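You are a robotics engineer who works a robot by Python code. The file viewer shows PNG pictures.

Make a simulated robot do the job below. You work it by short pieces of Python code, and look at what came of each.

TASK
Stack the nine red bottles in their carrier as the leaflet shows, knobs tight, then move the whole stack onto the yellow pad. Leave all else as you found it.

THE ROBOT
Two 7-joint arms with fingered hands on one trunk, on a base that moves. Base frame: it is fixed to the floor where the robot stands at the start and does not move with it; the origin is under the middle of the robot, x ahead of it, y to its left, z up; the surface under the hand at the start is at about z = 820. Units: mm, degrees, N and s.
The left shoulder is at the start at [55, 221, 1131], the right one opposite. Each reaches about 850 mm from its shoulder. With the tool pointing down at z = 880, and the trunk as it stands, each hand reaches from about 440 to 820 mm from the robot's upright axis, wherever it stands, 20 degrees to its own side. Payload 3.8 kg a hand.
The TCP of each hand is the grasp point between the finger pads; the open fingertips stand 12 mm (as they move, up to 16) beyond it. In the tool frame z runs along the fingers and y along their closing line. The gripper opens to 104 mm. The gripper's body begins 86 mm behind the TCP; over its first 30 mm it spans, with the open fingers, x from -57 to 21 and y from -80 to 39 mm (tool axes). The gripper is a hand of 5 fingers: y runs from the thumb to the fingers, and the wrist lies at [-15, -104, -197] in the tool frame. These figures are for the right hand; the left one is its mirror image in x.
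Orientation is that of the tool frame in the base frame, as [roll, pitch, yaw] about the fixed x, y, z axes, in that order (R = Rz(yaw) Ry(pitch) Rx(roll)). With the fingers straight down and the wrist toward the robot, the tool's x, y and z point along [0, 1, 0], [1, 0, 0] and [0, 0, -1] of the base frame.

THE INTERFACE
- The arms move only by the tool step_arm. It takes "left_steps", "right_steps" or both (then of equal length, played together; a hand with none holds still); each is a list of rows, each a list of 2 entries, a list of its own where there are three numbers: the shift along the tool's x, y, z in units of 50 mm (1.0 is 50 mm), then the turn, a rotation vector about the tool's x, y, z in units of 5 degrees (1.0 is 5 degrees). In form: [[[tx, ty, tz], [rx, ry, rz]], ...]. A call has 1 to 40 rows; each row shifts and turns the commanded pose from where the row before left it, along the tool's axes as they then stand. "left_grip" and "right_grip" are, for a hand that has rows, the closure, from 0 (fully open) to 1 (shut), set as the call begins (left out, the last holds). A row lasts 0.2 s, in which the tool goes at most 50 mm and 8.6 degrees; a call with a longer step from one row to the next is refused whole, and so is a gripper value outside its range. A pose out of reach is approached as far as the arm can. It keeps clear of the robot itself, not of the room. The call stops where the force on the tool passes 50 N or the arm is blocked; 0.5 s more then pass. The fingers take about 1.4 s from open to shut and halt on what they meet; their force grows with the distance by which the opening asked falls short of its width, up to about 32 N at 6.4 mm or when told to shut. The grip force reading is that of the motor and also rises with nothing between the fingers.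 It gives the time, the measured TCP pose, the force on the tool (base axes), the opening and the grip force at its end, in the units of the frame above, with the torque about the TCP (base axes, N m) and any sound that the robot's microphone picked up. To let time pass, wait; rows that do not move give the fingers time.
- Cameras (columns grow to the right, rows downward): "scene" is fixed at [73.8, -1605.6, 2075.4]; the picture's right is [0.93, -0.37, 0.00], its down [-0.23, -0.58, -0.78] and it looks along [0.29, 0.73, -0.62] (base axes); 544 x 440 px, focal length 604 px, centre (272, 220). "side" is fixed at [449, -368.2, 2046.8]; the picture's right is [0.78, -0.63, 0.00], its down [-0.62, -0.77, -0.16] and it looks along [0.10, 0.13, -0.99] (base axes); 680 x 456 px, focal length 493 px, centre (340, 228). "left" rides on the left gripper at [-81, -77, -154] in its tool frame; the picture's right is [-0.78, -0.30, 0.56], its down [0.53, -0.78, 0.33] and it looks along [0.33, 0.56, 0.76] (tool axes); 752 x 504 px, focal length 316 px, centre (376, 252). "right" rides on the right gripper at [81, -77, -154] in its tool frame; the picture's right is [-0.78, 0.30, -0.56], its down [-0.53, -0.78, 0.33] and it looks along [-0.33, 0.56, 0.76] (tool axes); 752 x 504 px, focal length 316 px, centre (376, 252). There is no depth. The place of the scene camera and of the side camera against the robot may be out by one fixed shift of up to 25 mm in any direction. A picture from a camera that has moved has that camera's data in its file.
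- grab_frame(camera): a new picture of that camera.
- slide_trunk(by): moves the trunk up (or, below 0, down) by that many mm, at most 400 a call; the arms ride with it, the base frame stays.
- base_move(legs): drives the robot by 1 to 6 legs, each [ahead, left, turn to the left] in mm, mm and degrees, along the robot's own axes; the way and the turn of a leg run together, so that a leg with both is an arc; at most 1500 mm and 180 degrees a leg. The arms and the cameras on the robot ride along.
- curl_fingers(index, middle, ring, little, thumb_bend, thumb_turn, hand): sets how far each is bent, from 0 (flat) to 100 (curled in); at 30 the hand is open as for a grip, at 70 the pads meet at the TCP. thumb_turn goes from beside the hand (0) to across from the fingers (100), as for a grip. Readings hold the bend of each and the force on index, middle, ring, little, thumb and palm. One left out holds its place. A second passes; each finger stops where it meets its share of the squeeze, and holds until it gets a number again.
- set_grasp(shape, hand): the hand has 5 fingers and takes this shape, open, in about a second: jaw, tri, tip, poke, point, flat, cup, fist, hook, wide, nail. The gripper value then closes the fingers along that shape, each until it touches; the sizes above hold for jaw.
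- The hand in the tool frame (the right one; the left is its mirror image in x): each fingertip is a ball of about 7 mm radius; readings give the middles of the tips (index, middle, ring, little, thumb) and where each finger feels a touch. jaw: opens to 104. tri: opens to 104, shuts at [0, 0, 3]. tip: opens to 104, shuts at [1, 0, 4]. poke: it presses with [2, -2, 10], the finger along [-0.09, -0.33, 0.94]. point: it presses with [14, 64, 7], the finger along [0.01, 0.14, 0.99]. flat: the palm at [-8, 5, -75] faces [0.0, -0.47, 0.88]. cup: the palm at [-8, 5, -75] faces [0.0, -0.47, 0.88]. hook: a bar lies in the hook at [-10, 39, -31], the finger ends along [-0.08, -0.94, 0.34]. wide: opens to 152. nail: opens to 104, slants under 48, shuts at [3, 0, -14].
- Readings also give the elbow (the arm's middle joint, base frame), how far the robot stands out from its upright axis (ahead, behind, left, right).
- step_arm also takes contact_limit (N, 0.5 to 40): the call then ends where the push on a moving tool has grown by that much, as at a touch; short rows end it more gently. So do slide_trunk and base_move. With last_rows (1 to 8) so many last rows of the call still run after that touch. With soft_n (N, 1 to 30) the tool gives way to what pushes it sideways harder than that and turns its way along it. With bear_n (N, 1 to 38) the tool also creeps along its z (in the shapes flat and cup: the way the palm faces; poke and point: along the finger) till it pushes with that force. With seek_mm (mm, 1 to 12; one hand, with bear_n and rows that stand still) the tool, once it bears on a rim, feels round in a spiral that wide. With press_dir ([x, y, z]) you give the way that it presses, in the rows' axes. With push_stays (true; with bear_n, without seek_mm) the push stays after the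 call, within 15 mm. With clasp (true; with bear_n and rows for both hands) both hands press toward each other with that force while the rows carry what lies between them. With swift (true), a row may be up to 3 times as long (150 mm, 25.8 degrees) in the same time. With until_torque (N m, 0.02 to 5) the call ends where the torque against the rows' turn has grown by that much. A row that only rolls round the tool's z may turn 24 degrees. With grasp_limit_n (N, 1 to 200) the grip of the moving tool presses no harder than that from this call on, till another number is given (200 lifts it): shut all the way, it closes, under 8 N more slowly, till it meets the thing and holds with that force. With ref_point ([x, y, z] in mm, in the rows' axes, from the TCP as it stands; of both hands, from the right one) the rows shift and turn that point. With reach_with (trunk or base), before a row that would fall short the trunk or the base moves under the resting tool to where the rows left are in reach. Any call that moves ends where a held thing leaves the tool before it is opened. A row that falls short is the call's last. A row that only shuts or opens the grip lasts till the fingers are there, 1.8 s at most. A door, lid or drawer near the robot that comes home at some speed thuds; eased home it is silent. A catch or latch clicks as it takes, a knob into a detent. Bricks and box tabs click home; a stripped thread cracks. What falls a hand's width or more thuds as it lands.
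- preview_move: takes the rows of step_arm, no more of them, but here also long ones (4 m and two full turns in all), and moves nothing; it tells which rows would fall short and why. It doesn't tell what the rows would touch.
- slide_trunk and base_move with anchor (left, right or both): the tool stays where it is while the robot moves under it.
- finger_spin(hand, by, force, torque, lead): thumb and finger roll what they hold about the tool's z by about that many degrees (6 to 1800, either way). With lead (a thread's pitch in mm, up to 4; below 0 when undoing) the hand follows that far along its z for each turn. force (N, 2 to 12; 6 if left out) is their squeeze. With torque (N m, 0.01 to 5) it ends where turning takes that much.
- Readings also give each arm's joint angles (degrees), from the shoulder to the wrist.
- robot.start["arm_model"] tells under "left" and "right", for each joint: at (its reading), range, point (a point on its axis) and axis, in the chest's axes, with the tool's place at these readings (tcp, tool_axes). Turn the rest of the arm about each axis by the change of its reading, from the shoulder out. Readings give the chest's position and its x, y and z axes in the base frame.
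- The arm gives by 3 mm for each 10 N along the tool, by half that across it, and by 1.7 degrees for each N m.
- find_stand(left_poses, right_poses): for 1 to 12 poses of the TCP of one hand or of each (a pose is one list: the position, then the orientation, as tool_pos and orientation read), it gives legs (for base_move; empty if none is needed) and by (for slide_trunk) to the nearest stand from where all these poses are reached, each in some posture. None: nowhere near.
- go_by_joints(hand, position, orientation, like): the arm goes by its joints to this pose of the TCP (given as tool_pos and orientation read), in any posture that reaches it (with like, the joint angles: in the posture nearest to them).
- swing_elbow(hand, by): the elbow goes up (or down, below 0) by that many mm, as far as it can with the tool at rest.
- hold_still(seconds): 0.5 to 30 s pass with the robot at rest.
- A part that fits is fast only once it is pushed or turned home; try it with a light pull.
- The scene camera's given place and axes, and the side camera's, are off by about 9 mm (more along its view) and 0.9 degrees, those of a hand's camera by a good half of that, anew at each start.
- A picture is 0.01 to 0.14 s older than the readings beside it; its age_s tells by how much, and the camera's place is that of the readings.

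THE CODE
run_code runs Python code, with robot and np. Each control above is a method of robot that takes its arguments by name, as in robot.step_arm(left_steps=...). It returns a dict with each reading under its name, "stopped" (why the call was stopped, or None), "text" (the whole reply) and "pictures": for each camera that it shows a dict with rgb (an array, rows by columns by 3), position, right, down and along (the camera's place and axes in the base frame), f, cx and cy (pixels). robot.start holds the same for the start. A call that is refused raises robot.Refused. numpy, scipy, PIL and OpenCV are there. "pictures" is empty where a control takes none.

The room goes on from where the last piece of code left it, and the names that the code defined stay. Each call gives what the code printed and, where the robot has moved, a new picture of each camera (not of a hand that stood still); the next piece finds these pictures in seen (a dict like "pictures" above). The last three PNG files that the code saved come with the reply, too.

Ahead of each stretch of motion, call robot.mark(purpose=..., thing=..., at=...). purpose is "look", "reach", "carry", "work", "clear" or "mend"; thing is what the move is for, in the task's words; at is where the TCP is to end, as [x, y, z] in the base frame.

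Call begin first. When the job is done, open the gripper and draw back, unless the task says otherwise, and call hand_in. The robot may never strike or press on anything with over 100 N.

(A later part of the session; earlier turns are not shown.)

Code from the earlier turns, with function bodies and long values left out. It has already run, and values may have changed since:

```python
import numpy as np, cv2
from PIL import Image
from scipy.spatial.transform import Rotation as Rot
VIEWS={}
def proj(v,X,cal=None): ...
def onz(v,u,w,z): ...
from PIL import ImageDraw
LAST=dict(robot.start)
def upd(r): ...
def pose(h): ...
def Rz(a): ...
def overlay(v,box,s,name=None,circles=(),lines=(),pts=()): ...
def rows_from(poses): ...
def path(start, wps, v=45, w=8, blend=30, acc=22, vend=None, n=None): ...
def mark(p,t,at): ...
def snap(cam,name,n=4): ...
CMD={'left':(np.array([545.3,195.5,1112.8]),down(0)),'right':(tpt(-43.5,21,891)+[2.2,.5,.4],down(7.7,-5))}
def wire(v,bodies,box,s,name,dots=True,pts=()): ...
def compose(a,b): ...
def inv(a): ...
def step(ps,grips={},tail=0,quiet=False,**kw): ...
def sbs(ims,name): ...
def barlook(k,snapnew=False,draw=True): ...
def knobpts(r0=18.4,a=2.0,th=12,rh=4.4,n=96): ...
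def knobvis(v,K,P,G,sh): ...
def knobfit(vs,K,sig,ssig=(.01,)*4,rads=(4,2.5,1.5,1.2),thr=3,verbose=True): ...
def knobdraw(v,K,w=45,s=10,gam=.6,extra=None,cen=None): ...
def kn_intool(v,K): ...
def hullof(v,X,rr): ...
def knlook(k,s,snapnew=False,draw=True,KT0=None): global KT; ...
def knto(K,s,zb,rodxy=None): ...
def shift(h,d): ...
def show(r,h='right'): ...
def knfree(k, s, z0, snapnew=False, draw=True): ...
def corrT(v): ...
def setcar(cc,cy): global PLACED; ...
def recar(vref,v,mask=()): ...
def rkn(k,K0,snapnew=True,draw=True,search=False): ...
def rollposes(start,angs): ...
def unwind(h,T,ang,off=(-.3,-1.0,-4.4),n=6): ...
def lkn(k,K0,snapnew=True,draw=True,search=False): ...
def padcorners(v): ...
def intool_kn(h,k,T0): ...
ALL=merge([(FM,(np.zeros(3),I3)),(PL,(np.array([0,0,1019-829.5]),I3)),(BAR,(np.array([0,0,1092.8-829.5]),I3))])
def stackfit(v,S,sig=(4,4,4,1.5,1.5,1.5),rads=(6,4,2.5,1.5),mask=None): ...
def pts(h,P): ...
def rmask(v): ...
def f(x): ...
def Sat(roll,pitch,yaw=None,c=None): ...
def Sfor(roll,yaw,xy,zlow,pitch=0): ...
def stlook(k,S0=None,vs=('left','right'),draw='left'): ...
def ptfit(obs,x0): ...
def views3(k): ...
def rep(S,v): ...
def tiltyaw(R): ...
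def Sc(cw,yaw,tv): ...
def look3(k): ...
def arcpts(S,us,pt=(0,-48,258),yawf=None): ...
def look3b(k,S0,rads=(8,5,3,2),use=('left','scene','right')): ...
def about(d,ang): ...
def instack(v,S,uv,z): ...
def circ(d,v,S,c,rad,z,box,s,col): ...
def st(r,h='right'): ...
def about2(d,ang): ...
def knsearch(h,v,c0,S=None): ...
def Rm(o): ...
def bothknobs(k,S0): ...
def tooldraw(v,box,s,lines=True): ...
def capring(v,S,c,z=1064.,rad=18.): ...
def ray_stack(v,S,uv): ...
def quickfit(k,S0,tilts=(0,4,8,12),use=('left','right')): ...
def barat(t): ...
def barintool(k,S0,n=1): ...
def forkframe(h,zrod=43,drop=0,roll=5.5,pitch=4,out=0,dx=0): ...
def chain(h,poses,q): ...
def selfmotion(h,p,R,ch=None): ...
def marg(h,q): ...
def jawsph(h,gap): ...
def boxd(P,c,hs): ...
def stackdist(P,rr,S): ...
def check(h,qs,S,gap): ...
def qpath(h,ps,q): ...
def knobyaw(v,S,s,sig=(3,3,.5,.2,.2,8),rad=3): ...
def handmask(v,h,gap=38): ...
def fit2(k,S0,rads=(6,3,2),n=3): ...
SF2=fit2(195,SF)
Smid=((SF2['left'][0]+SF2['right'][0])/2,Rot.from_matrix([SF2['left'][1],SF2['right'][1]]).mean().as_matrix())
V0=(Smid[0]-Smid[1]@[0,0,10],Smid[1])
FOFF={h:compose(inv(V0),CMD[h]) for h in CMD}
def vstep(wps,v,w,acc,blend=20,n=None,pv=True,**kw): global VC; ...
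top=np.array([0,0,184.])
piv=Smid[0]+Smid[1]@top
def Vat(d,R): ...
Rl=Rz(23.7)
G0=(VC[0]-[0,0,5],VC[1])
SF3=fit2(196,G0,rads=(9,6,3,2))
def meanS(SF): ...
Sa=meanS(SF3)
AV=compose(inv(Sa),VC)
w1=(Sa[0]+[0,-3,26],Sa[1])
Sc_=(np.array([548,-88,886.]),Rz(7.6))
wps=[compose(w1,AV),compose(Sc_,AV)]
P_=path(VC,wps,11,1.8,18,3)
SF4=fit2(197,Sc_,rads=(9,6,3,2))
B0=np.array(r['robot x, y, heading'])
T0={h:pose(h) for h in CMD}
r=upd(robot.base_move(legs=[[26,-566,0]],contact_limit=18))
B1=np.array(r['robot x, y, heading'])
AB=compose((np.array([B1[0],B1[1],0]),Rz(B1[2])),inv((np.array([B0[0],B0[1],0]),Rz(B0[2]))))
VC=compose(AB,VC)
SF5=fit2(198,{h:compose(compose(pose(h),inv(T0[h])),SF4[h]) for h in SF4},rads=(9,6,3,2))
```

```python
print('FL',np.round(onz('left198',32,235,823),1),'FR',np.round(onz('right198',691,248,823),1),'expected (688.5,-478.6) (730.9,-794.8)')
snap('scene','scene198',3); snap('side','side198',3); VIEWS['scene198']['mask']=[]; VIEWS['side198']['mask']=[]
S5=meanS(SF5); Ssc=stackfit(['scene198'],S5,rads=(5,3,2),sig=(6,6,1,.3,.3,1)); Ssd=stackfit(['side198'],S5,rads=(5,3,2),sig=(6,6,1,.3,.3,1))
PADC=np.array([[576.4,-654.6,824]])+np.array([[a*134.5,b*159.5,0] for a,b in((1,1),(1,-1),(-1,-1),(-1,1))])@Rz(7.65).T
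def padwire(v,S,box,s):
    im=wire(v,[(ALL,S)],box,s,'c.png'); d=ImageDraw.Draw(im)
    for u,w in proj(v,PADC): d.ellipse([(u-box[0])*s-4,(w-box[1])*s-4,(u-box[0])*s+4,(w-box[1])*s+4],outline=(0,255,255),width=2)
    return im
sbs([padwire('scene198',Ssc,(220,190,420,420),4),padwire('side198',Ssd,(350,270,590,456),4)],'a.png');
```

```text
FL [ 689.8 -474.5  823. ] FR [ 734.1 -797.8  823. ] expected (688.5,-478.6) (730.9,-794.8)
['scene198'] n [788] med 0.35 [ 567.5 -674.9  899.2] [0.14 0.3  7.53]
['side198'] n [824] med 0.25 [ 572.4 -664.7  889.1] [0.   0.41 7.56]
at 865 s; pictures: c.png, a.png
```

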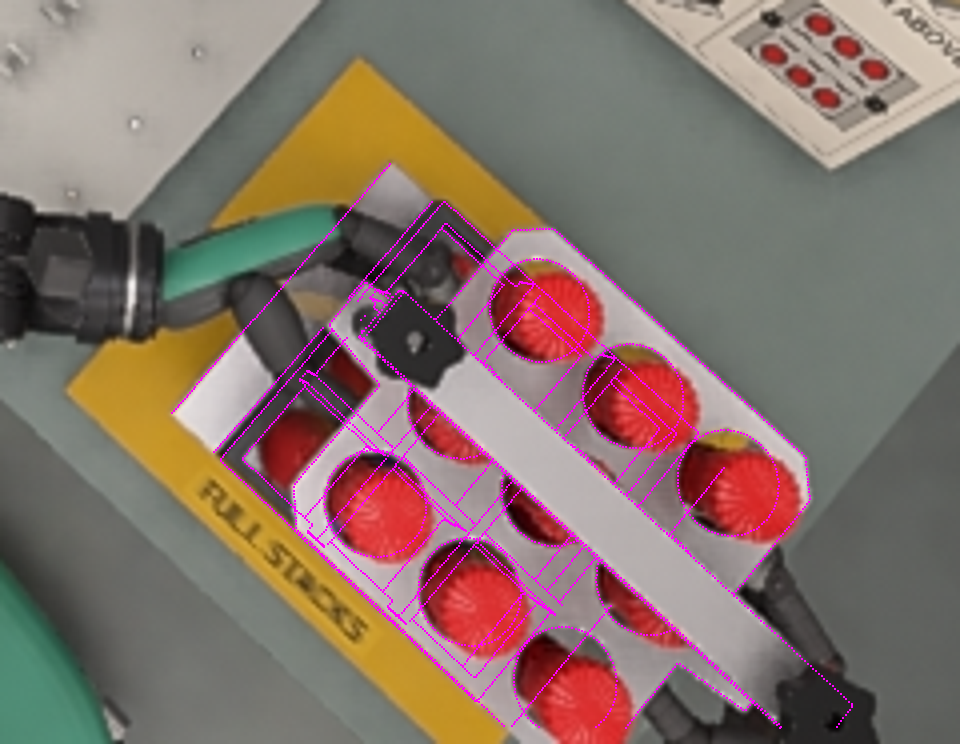

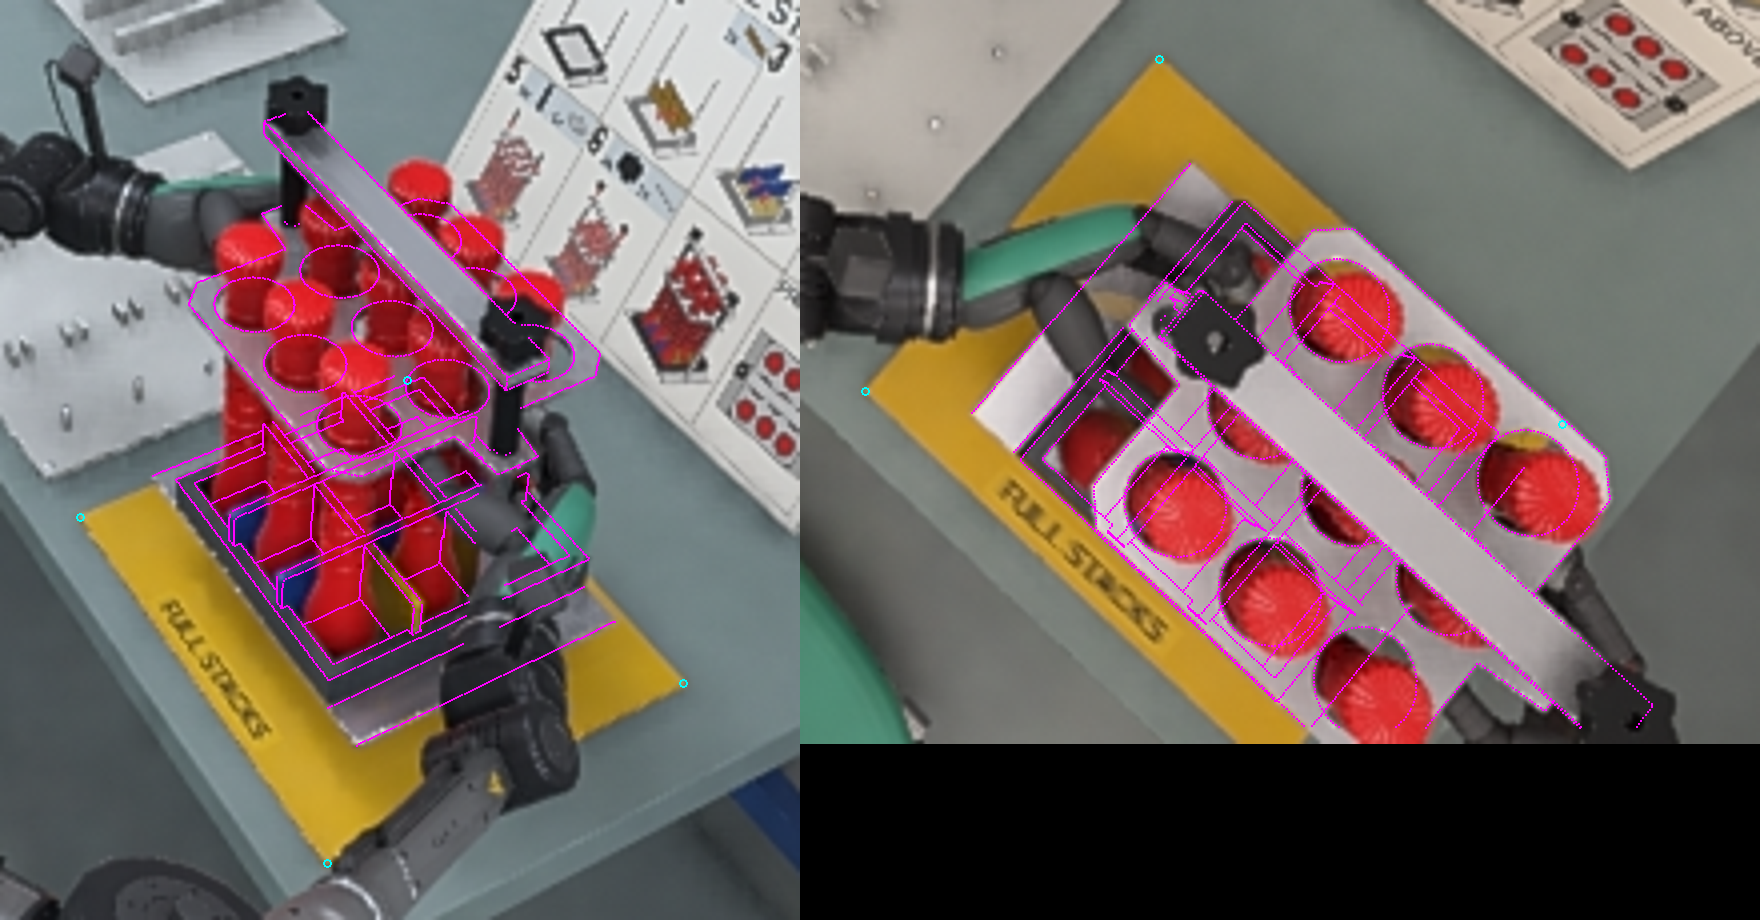

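```python
AV=compose(inv(S5),VC); Rt=Rz(7.75); c_=np.array([577.5,-654.8,0])
def Vz(z): return compose((c_+[0,0,z],Rt),AV)
P_=path(VC,[Vz(868),Vz(838)],8,1.5,12,3,vend=3)+[Vz(z) for z in(835,832.5,830,828,826,823.5,820.5,817.5,815.5)]
print(np.round(np.diff([p[0][2] for p in P_]),1))
ps={h:[compose(p,FOFF[h]) for p in P_] for h in FOFF}
t=robot.preview_move(right_steps=rows_from(ps['right']),left_steps=rows_from(ps['left']))['text']; assert 'would fall short' not in t,t[:400]
mark('carry','the whole stack',ps['right'][-1][0])
r=step(ps,tail=1); VC=P_[-1]; st(r,'left'); st(r)
SF6=fit2(199,(c_+[0,0,828],Rt),rads=(9,6,3,2))
for h in SF6: rep(SF6[h],h+'199')
```

```text
[-1.7 -4.2 -6.7 -7.  -7.4 -7.7 -6.3 -4.6 -2.9 -3.  -2.5 -2.5 -2.  -2.  -2.5 -3.  -3.  -2. ]
t 868.5 stopped: stopped in row 16 (right hand): the held thing left the tool; the commanded pose is now the measured one
left [567.3, -585.7, 1000.0] [-44.8, 84.7, -126.5] F [-0.6, 0.1, -0.5] T [0.0, -0.04, 0.01] gap 38.4 ff [0.0, 0.0, 0.0, 0.0, 0.0, 0.0] err [-1.6  2.2 13.6] rows 18 q [ 54  54 -88  94  65  27  95]
right [587.2, -724.7, 1001.6] [-48.6, -84.1, -33.6] F [-0.6, -0.3, -0.7] T [-0.01, 0.0, 0.02] gap 37.8 ff [0.1, 0.0, 0.1, 0.1, 0.1, 0.1] err [ 0.4  3.4 14.2] rows 18 q [  68   46 -101   77   37   39  130]
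868.5 stopped in row 16 (right hand): the held thing left the tool; the commanded pose is now the measured one [567.3, -585.7, 1000.0] [-44.8, 84.7, -126.5] F [-0.6, 0.1, -0.5] T [0.0, -0.04, 0.01] [56.0, 56.0, 56.0, 56.0, 55.0, 100.0] [0.0, 0.0, 0.0, 0.0, 0.0, 0.0] [[-5.5, 25.0, 4.6], [11.2, 23.9, 4.4], [26.7, 26.2, 0.3], [41.6, 27.7, -12.8], [2.8, -26.3, 2.8]] None
868.5 stopped in row 16 (right hand): the held thing left the tool; the commanded pose is now the measured one [587.2, -724.7, 1001.6] [-48.6, -84.1, -33.6] F [-0.6, -0.3, -0.7] T [-0.01, 0.0, 0.02] [56.0, 56.0, 56.0, 56.0, 56.0, 100.0] [0.1, 0.0, 0.1, 0.1, 0.1, 0.1] [[6.5, 24.9, 3.6], [-11.3, 25.5, 3.9], [-26.7, 24.9, -0.2], [-42.9, 27.6, -12.3], [0.0, -27.1, 2.9]] None
['left199'] n [509] med 0.21 [ 576.4 -649.8  829.9] [ 0.35 -0.08  8.38]
   left TCP in stack [  1.4  66.9 997.9] index [  26.7   62.5 1001.9] thumb [-25.   64.1 997.1]
['right199'] n [539] med 0.28 [ 574.1 -656.   829.9] [0.02 0.11 8.21]
   right TCP in stack [   1.   -68.6 1000.3] index [  26.3  -65.6 1005.2] thumb [ -26.   -65.5 1002.4]
tool in stack [  1.4  66.9 997.9] [ -45.7   84.4 -135.9] up axis [-0.   -0.01  1.  ] tilt 0.4
FR,NR,FL,NL [[689.0, -759.0, 824.0], [501.0, -787.0, 824.0], [652.0, -513.0, 825.0], [464.0, -540.0, 825.0]] com [ 576. -651.  955.]
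tool in stack [   1.   -68.6 1000.3] [-48.4 -84.4 -42.2] up axis [ 0. -0.  1.] tilt 0.1
FR,NR,FL,NL [[686.0, -766.0, 824.0], [498.0, -793.0, 825.0], [650.0, -519.0, 824.0], [462.0, -546.0, 825.0]] com [ 574. -656.  955.]
at 868 s; pictures: scene, right, left, side, a.png
```

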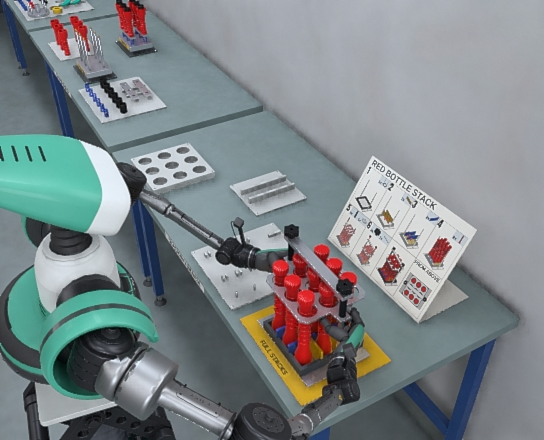

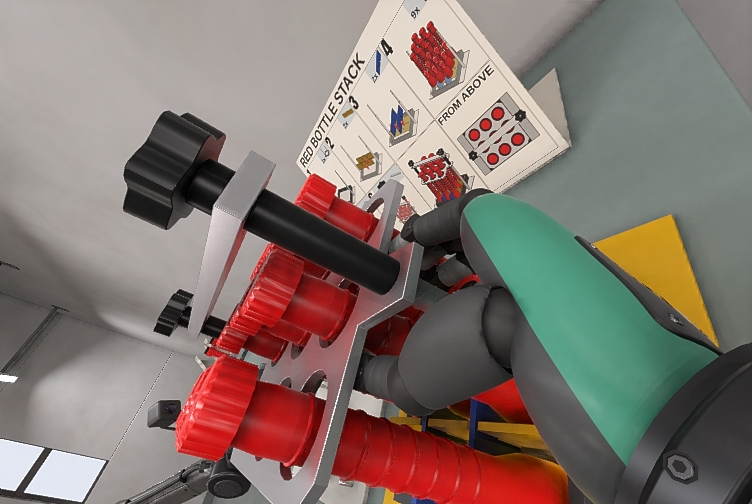

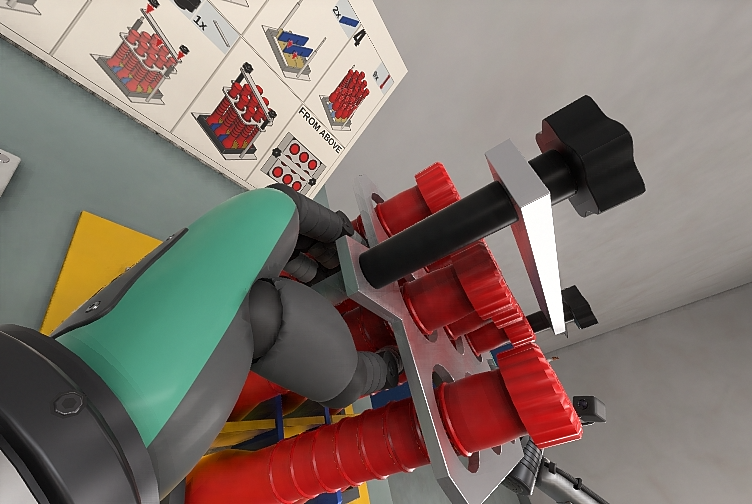

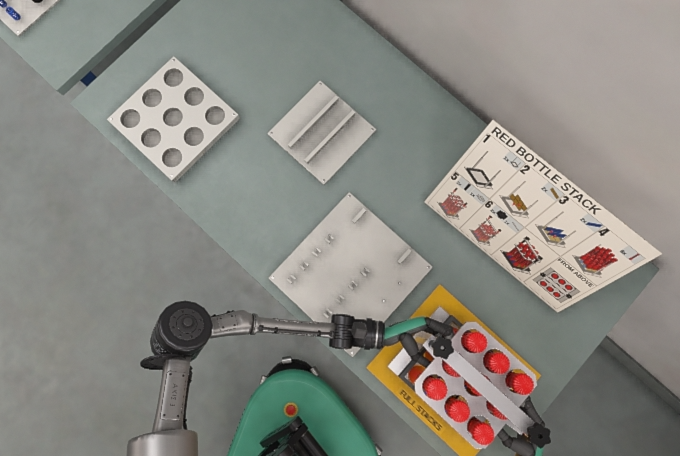

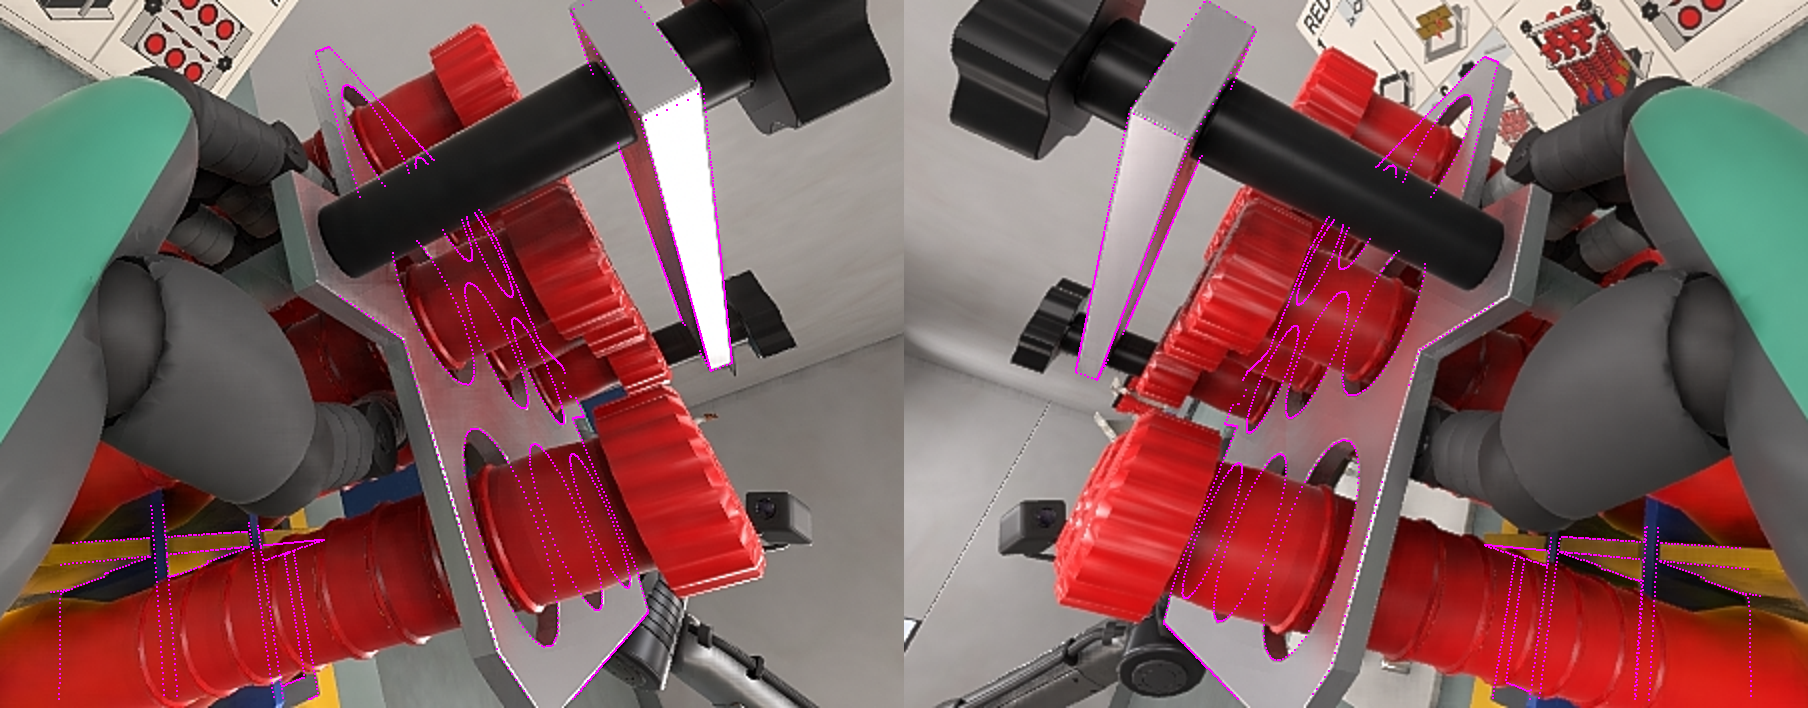

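```python
snap('side','side199',4); snap('scene','scene199',4); VIEWS['side199']['mask']=[]; VIEWS['scene199']['mask']=[]
S6=meanS(SF6); Ssd=stackfit(['side199'],S6,rads=(5,3,2),sig=(6,6,1,.3,.3,1))
Ka=knobyaw('side199',Ssd,1,rad=2); Kb=knobyaw('side199',Ssd,-1,rad=2); Kc=knobyaw('left199',SF6['left'],1,sig=(1,1,1,.2,.2,8)); Kd=knobyaw('right199',SF6['right'],-1,sig=(1,1,1,.2,.2,8))
sbs([knobdraw('side199',Ka,20,11),knobdraw('side199',Kb,20,11),knobdraw('left199',Kc,75,3),knobdraw('right199',Kd,75,3)],'a.png');
```

```text
['side199'] n [848] med 0.23 [ 574.  -652.4  835.5] [0.01 0.03 7.9 ]
side199 1 [(0.55, 57.2), (0.55, 57.0), (0.55, 56.8), (0.55, 56.6)] [ -0.3 113.4 288. ]
side199 -1 [(0.49, 41.9), (0.5, 42.4), (0.5, 42.1), (0.5, 42.3)] [   0.6 -111.8  287.9]
left199 1 [(0.59, 56.4), (0.59, 56.4), (0.6, 56.4), (0.62, 56.2)] [  0.2 113.1 288. ]
right199 -1 [(0.55, 41.8), (0.55, 41.8), (0.57, 41.5), (0.58, 42.2)] [   0.2 -112.9  287.9]
at 868 s; pictures: a.png
```

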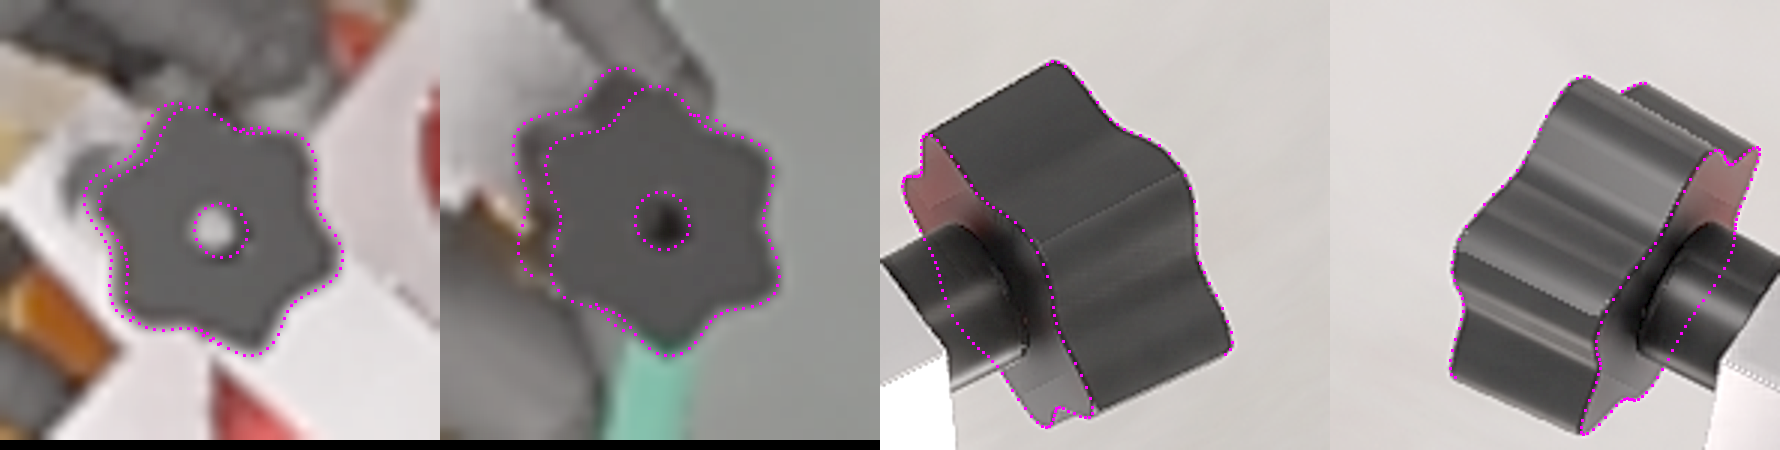

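```python
fin={h:compose(SF6[h],forkframe(h,drop=-45,out=165,dx=-70)) for h in CMD}
mark('clear','the whole stack',fin['right'][0])
ps={}
for h in CMD:
    wps=[compose(SF6[h],forkframe(h,drop=9,out=4,dx=1.5)),compose(SF6[h],forkframe(h,drop=9,out=100,dx=1.5))]
    ps[h]=path(CMD[h],wps,20,8,6,6,n=9); qq=qpath(h,ps[h],np.array(LAST[h+'_joint angles'])); print(h,len(ps[h]),check(h,qq[2:],S6,38),qq[-1].round(0))
    p2=path(ps[h][-1],[fin[h]],30,8,6,12); q2=qpath(h,p2,qq[-1]); print('   ',check(h,q2,S6,104),q2[-1].round(0))
n=max(len(p) for p in ps.values()); ps={h:p+[p[-1]]*(n-len(p)) for h,p in ps.items()}
t=robot.preview_move(right_steps=rows_from(ps['right']),left_steps=rows_from(ps['left']))['text']; assert 'would fall short' not in t,t[:400]
r=step(ps)
assert r['stopped'] is None
ps={h:path(CMD[h],[fin[h]],30,8,6,12,n=7) for h in CMD}
t=robot.preview_move(right_steps=rows_from(ps['right']),left_steps=rows_from(ps['left']))['text']; assert 'would fall short' not in t,t[:400]
r=step(ps,{'left':0,'right':0}); st(r,'left'); st(r)
```

```text
left 10 {'bottle': (6.9, 0), 'rod': (11.3, 2), 'knob': (75.6, 0), 'bar': (76.1, 0), 'plate': (8.5, 0), 'base': (73.8, 0), 'table': (67.1, 1), 'maxx': (-617.8, 0)} [ 59.  66. -96.  92.  52.  36. 113.]
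    {'bottle': (83.9, 0), 'rod': (66.1, 1), 'knob': (90.9, 3), 'bar': (88.9, 3), 'plate': (52.9, 0), 'base': (94.7, 0), 'table': (67.6, 0), 'maxx': (-630.7, 0)} [ 60.  87. -97. 110.  46.  38. 117.]
right 10 {'bottle': (5.3, 0), 'rod': (8.6, 2), 'knob': (76.2, 0), 'bar': (76.5, 0), 'plate': (8.3, 0), 'base': (73.8, 0), 'table': (65.5, 2), 'maxx': (-658.8, 7)} [  70.   49. -106.   65.   32.   54.  140.]
    {'bottle': (84.0, 0), 'rod': (64.2, 1), 'knob': (90.4, 3), 'bar': (88.6, 3), 'plate': (53.3, 1), 'base': (94.6, 0), 'table': (65.5, 0), 'maxx': (-685.3, 0)} [  76.   69. -108.   82.   26.   55.  144.]
t 871.4 stopped: None
left [552.8, -483.5, 992.3] [-55.6, 83.6, -137.3] F [-0.7, 1.0, -0.3] T [0.03, 0.0, 0.03] gap 38.0 ff [0.1, 0.0, 0.0, 0.1, 0.1, 0.0] err [ 0.8  0.5 -0.8] rows 9 q [ 58  66 -95  92  51  37 114]
right [599.0, -820.7, 991.2] [-55.4, -83.3, -26.9] F [-0.3, -0.1, -0.2] T [0.0, -0.01, 0.01] gap 37.9 ff [0.0, 0.1, 0.1, 0.1, 0.0, 0.1] err [ 0.3  2.1 -0.8] rows 9 q [  69   49 -104   65   31   53  140]
t 873.3 stopped: None
left [472.4, -429.0, 1046.6] [-57.5, 83.7, -138.9] F [-0.7, 0.6, 0.3] T [0.01, -0.04, 0.01] gap 91.8 ff [0.0, 0.0, 0.0, 0.1, 0.0, 0.1] err [ 0.6  1.4 -0.8] rows 7 q [ 58  87 -95 110  46  38 118]
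right [538.9, -895.0, 1044.8] [-56.5, -83.3, -25.7] F [-0.5, -0.1, 0.0] T [-0.01, -0.01, 0.02] gap 98.1 ff [0.0, 0.0, 0.0, 0.0, 0.1, 0.0] err [ 1.6  2.3 -1.3] rows 7 q [  74   69 -106   82   25   54  144]
873.3 None [472.4, -429.0, 1046.6] [-57.5, 83.7, -138.9] F [-0.7, 0.6, 0.3] T [0.01, -0.04, 0.01] [31.0, 93.0, 95.0, 96.0, 35.0, 97.0] [0.0, 0.0, 0.0, 0.1, 0.0, 0.1] [[0.7, 58.3, 2.1], [9.0, -3.9, -46.7], [24.7, -7.7, -55.6], [37.4, -9.4, -61.1], [0.9, -58.6, 0.4]] None
873.3 None [538.9, -895.0, 1044.8] [-56.5, -83.3, -25.7] F [-0.5, -0.1, 0.0] T [-0.01, -0.01, 0.02] [30.0, 30.0, 95.0, 96.0, 34.0, 97.0] [0.0, 0.0, 0.0, 0.0, 0.1, 0.0] [[9.2, 59.2, 3.4], [-8.0, 59.5, 4.0], [-25.1, -6.7, -54.2], [-35.3, -7.3, -60.8], [0.4, -59.7, 1.4]] None
at 873 s; pictures: scene, right, left, side
```

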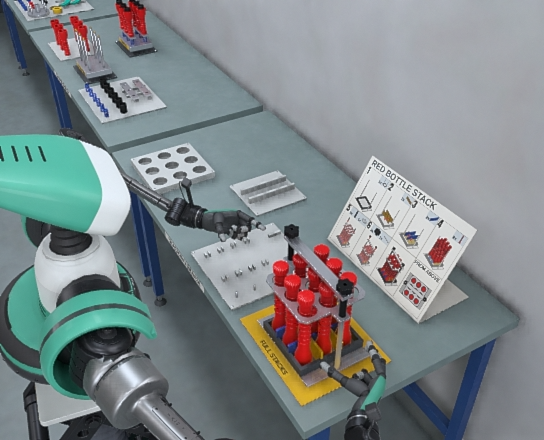

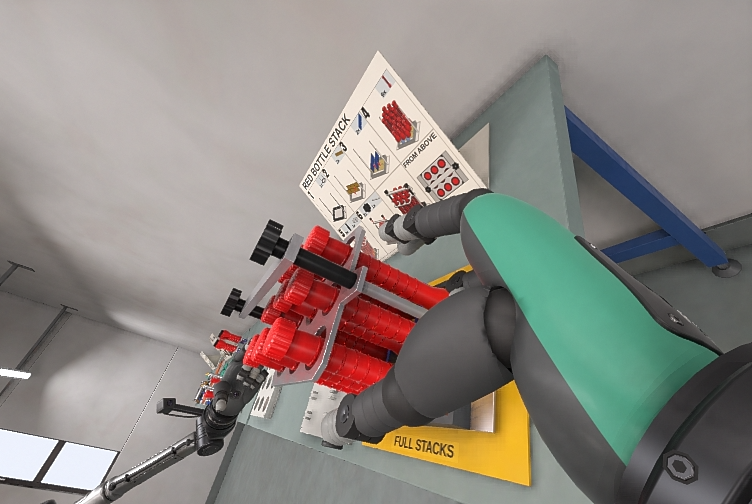

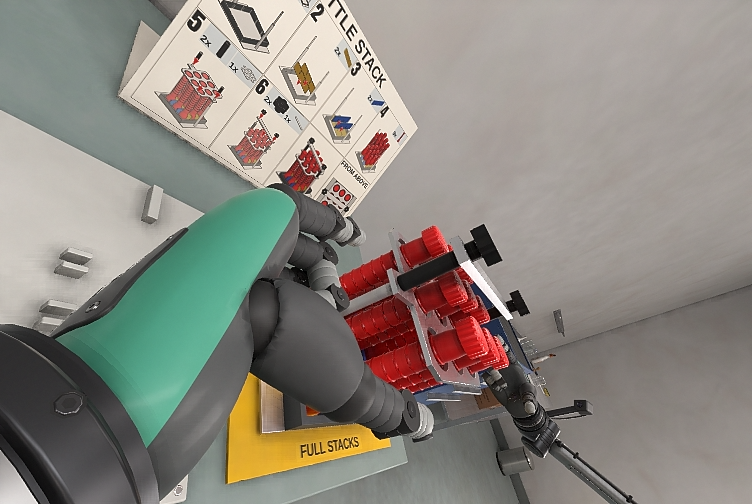

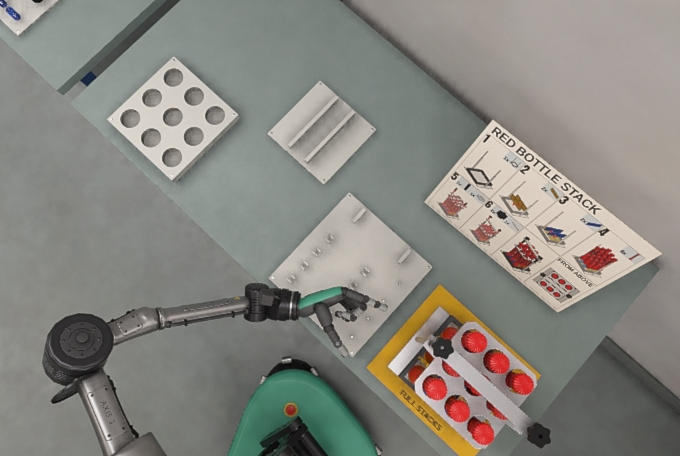

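```python
for c in('side','scene','left','right'): snap(c,f'{c}200',4); VIEWS[f'{c}200']['mask']=[]
for h in('left','right'): VIEWS[f'{h}200']['mask']=handmask(f'{h}200',h)
S7=stackfit(['left200','right200','side200'],S6,rads=(5,3,2)); C,_=rep(S7,'right200')
L=(C-[576.4,-654.6,0])@Rz(7.65); print('margins',np.round(134.5-np.abs(L[:,0])),np.round(159.5-np.abs(L[:,1])))
Ssd=stackfit(['side200'],S6,rads=(5,3,2),sig=(6,6,1,.3,.3,1)); knobyaw('side200',Ssd,1,rad=2); knobyaw('side200',Ssd,-1,rad=2)
a0=robot.start['pictures']['side']['rgb']; a1=VIEWS['side200']['rgb']
sbs([Image.fromarray(a0),Image.fromarray(a1),Image.fromarray((a0*.5+a1*.5).astype(np.uint8))],'a.png')
sbs([overlay('scene200',(230,200,400,410),4),overlay('side200',(360,275,570,456),5)],'b.png')
sbs([overlay('left198',(0,0,390,200),3),overlay('left194',(250,330,480,504),3)],'c.png');
```

```text
['left200', 'right200', 'side200'] n [438, 386, 902] med 0.35 [ 574.5 -653.4  830.1] [-0.1   0.06  7.91]
tool in stack [ -69.9 -235.2 1044.7] [-54.4 -83.3 -35.8] up axis [0. 0. 1.] tilt 0.1
FR,NR,FL,NL [[686.0, -764.0, 825.0], [498.0, -790.0, 825.0], [651.0, -517.0, 824.0], [463.0, -543.0, 824.0]] com [ 575. -653.  955.]
margins [41. 38. 42. 37.] [37. 36. 33. 34.]
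['side200'] n [901] med 0.21 [ 573.9 -652.4  835.3] [0.05 0.07 7.96]
side200 1 [(0.49, 56.7), (0.49, 56.5), (0.49, 57.1), (0.49, 56.3)] [ -0.5 113.4 287.9]
side200 -1 [(0.48, 41.7), (0.5, 41.5), (0.5, 41.3), (0.5, 40.9)] [   0.3 -111.9  288. ]
at 878 s; pictures: b.png, c.png
```

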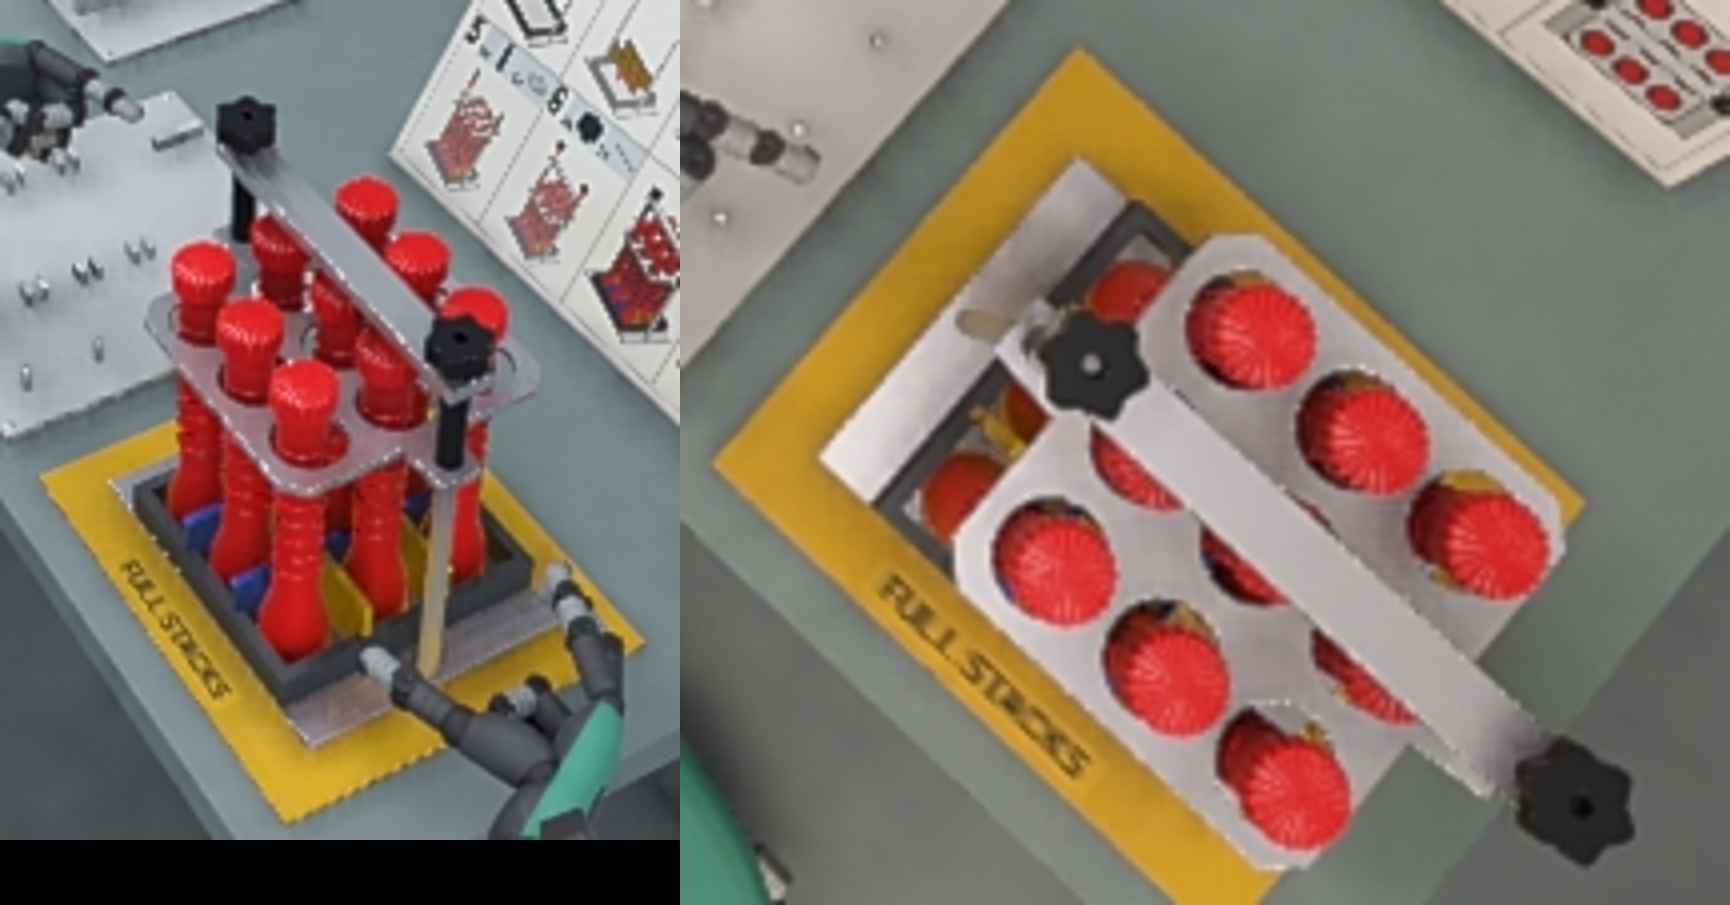

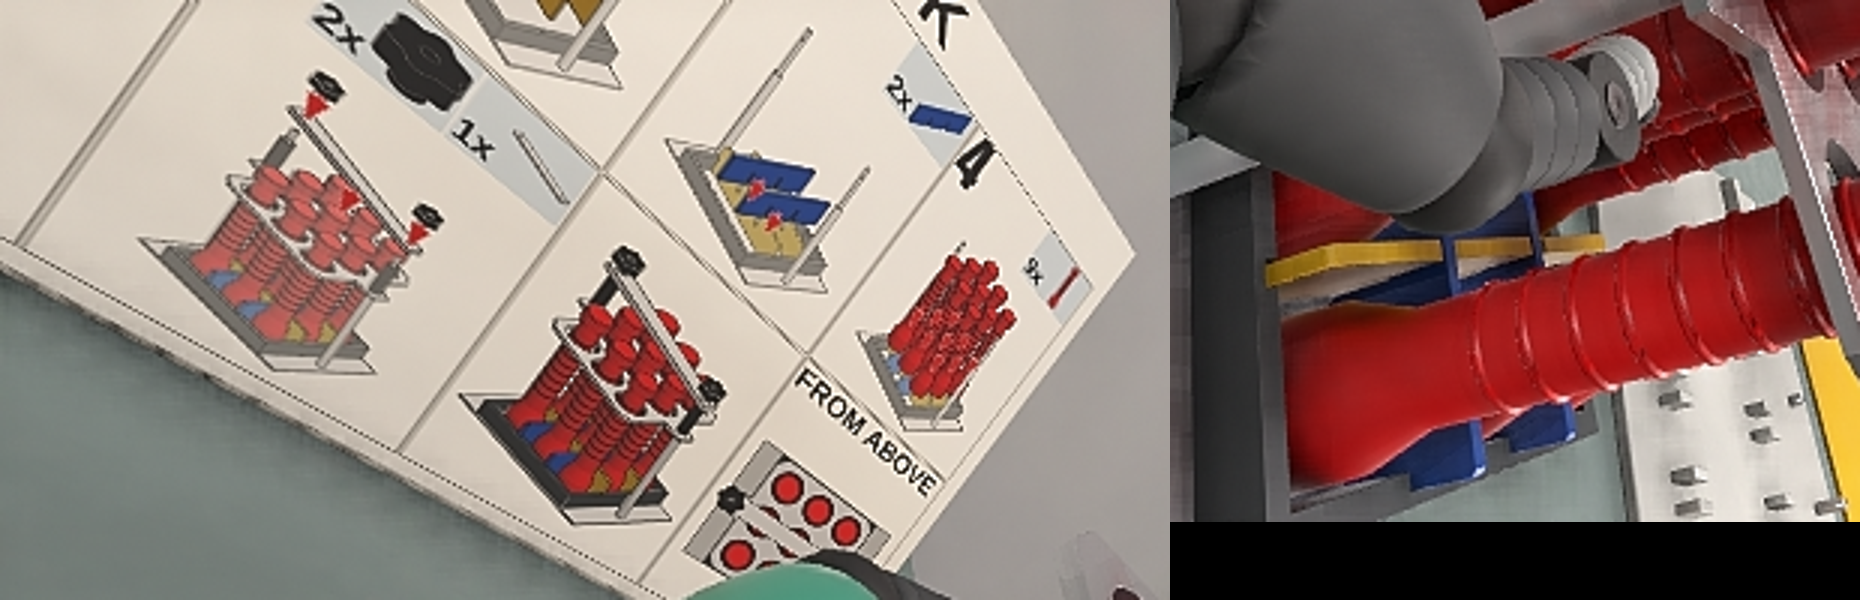

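```python
sbs([Image.fromarray(a0),Image.fromarray(a1)],'d.png')
Image.fromarray((a0*.5+a1*.5).astype(np.uint8)).resize((1360,912),Image.BICUBIC).save('e.png')
```

```text
at 878 s; pictures: d.png, e.png
```

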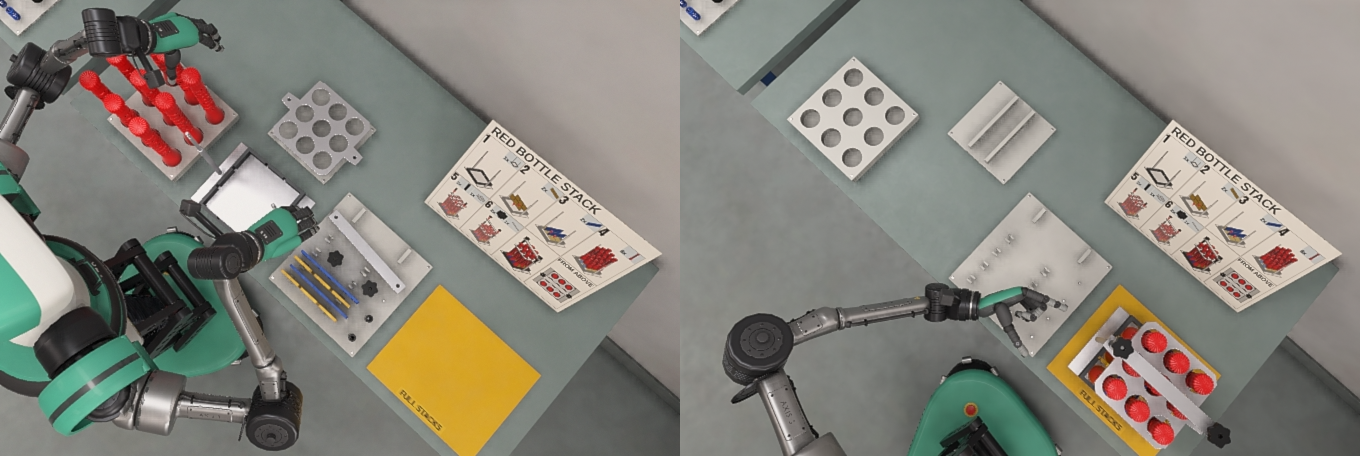

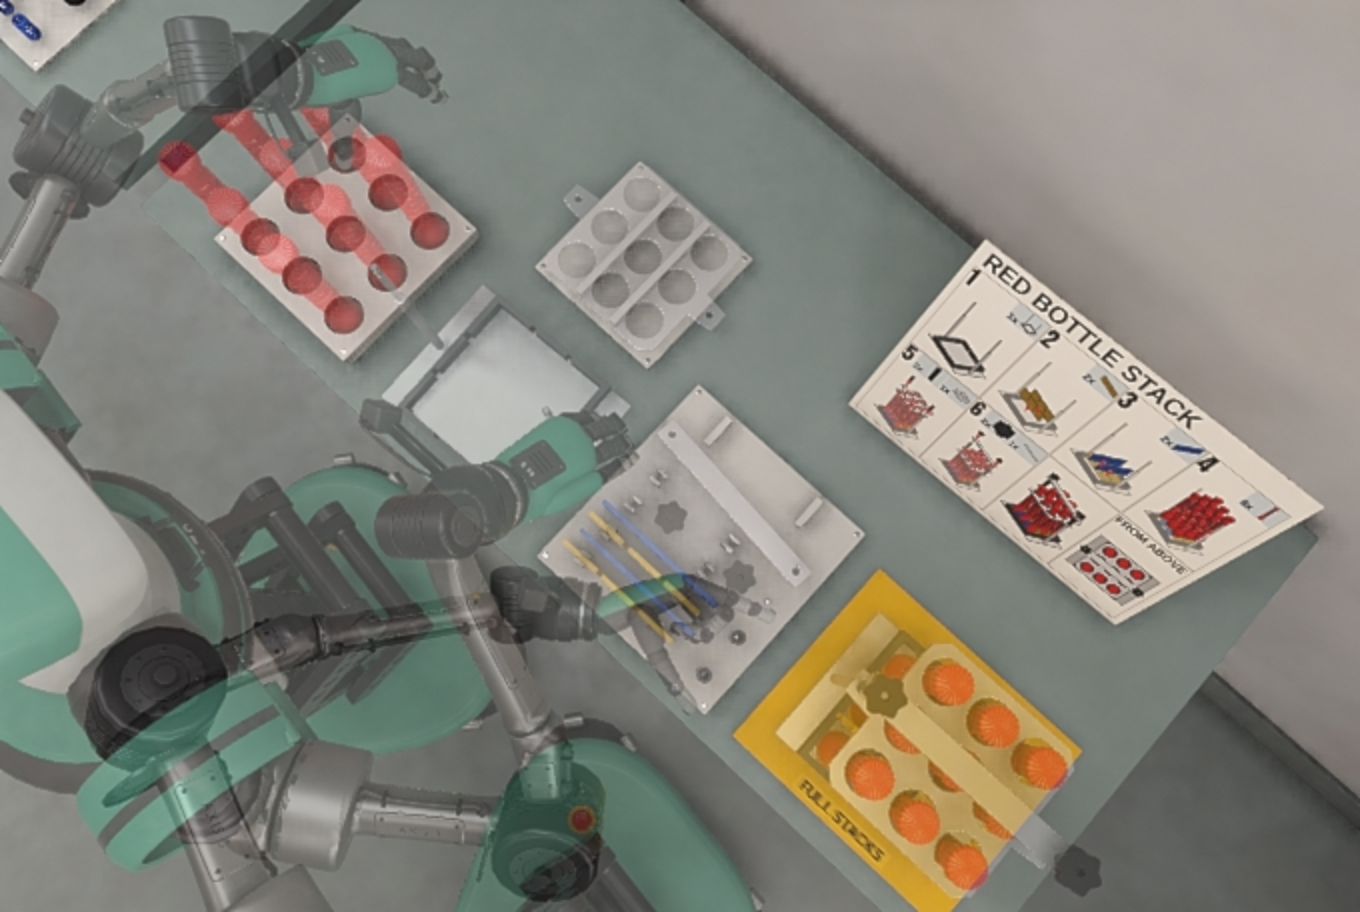

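Request:
hand_in()

```text
Handed in.
```

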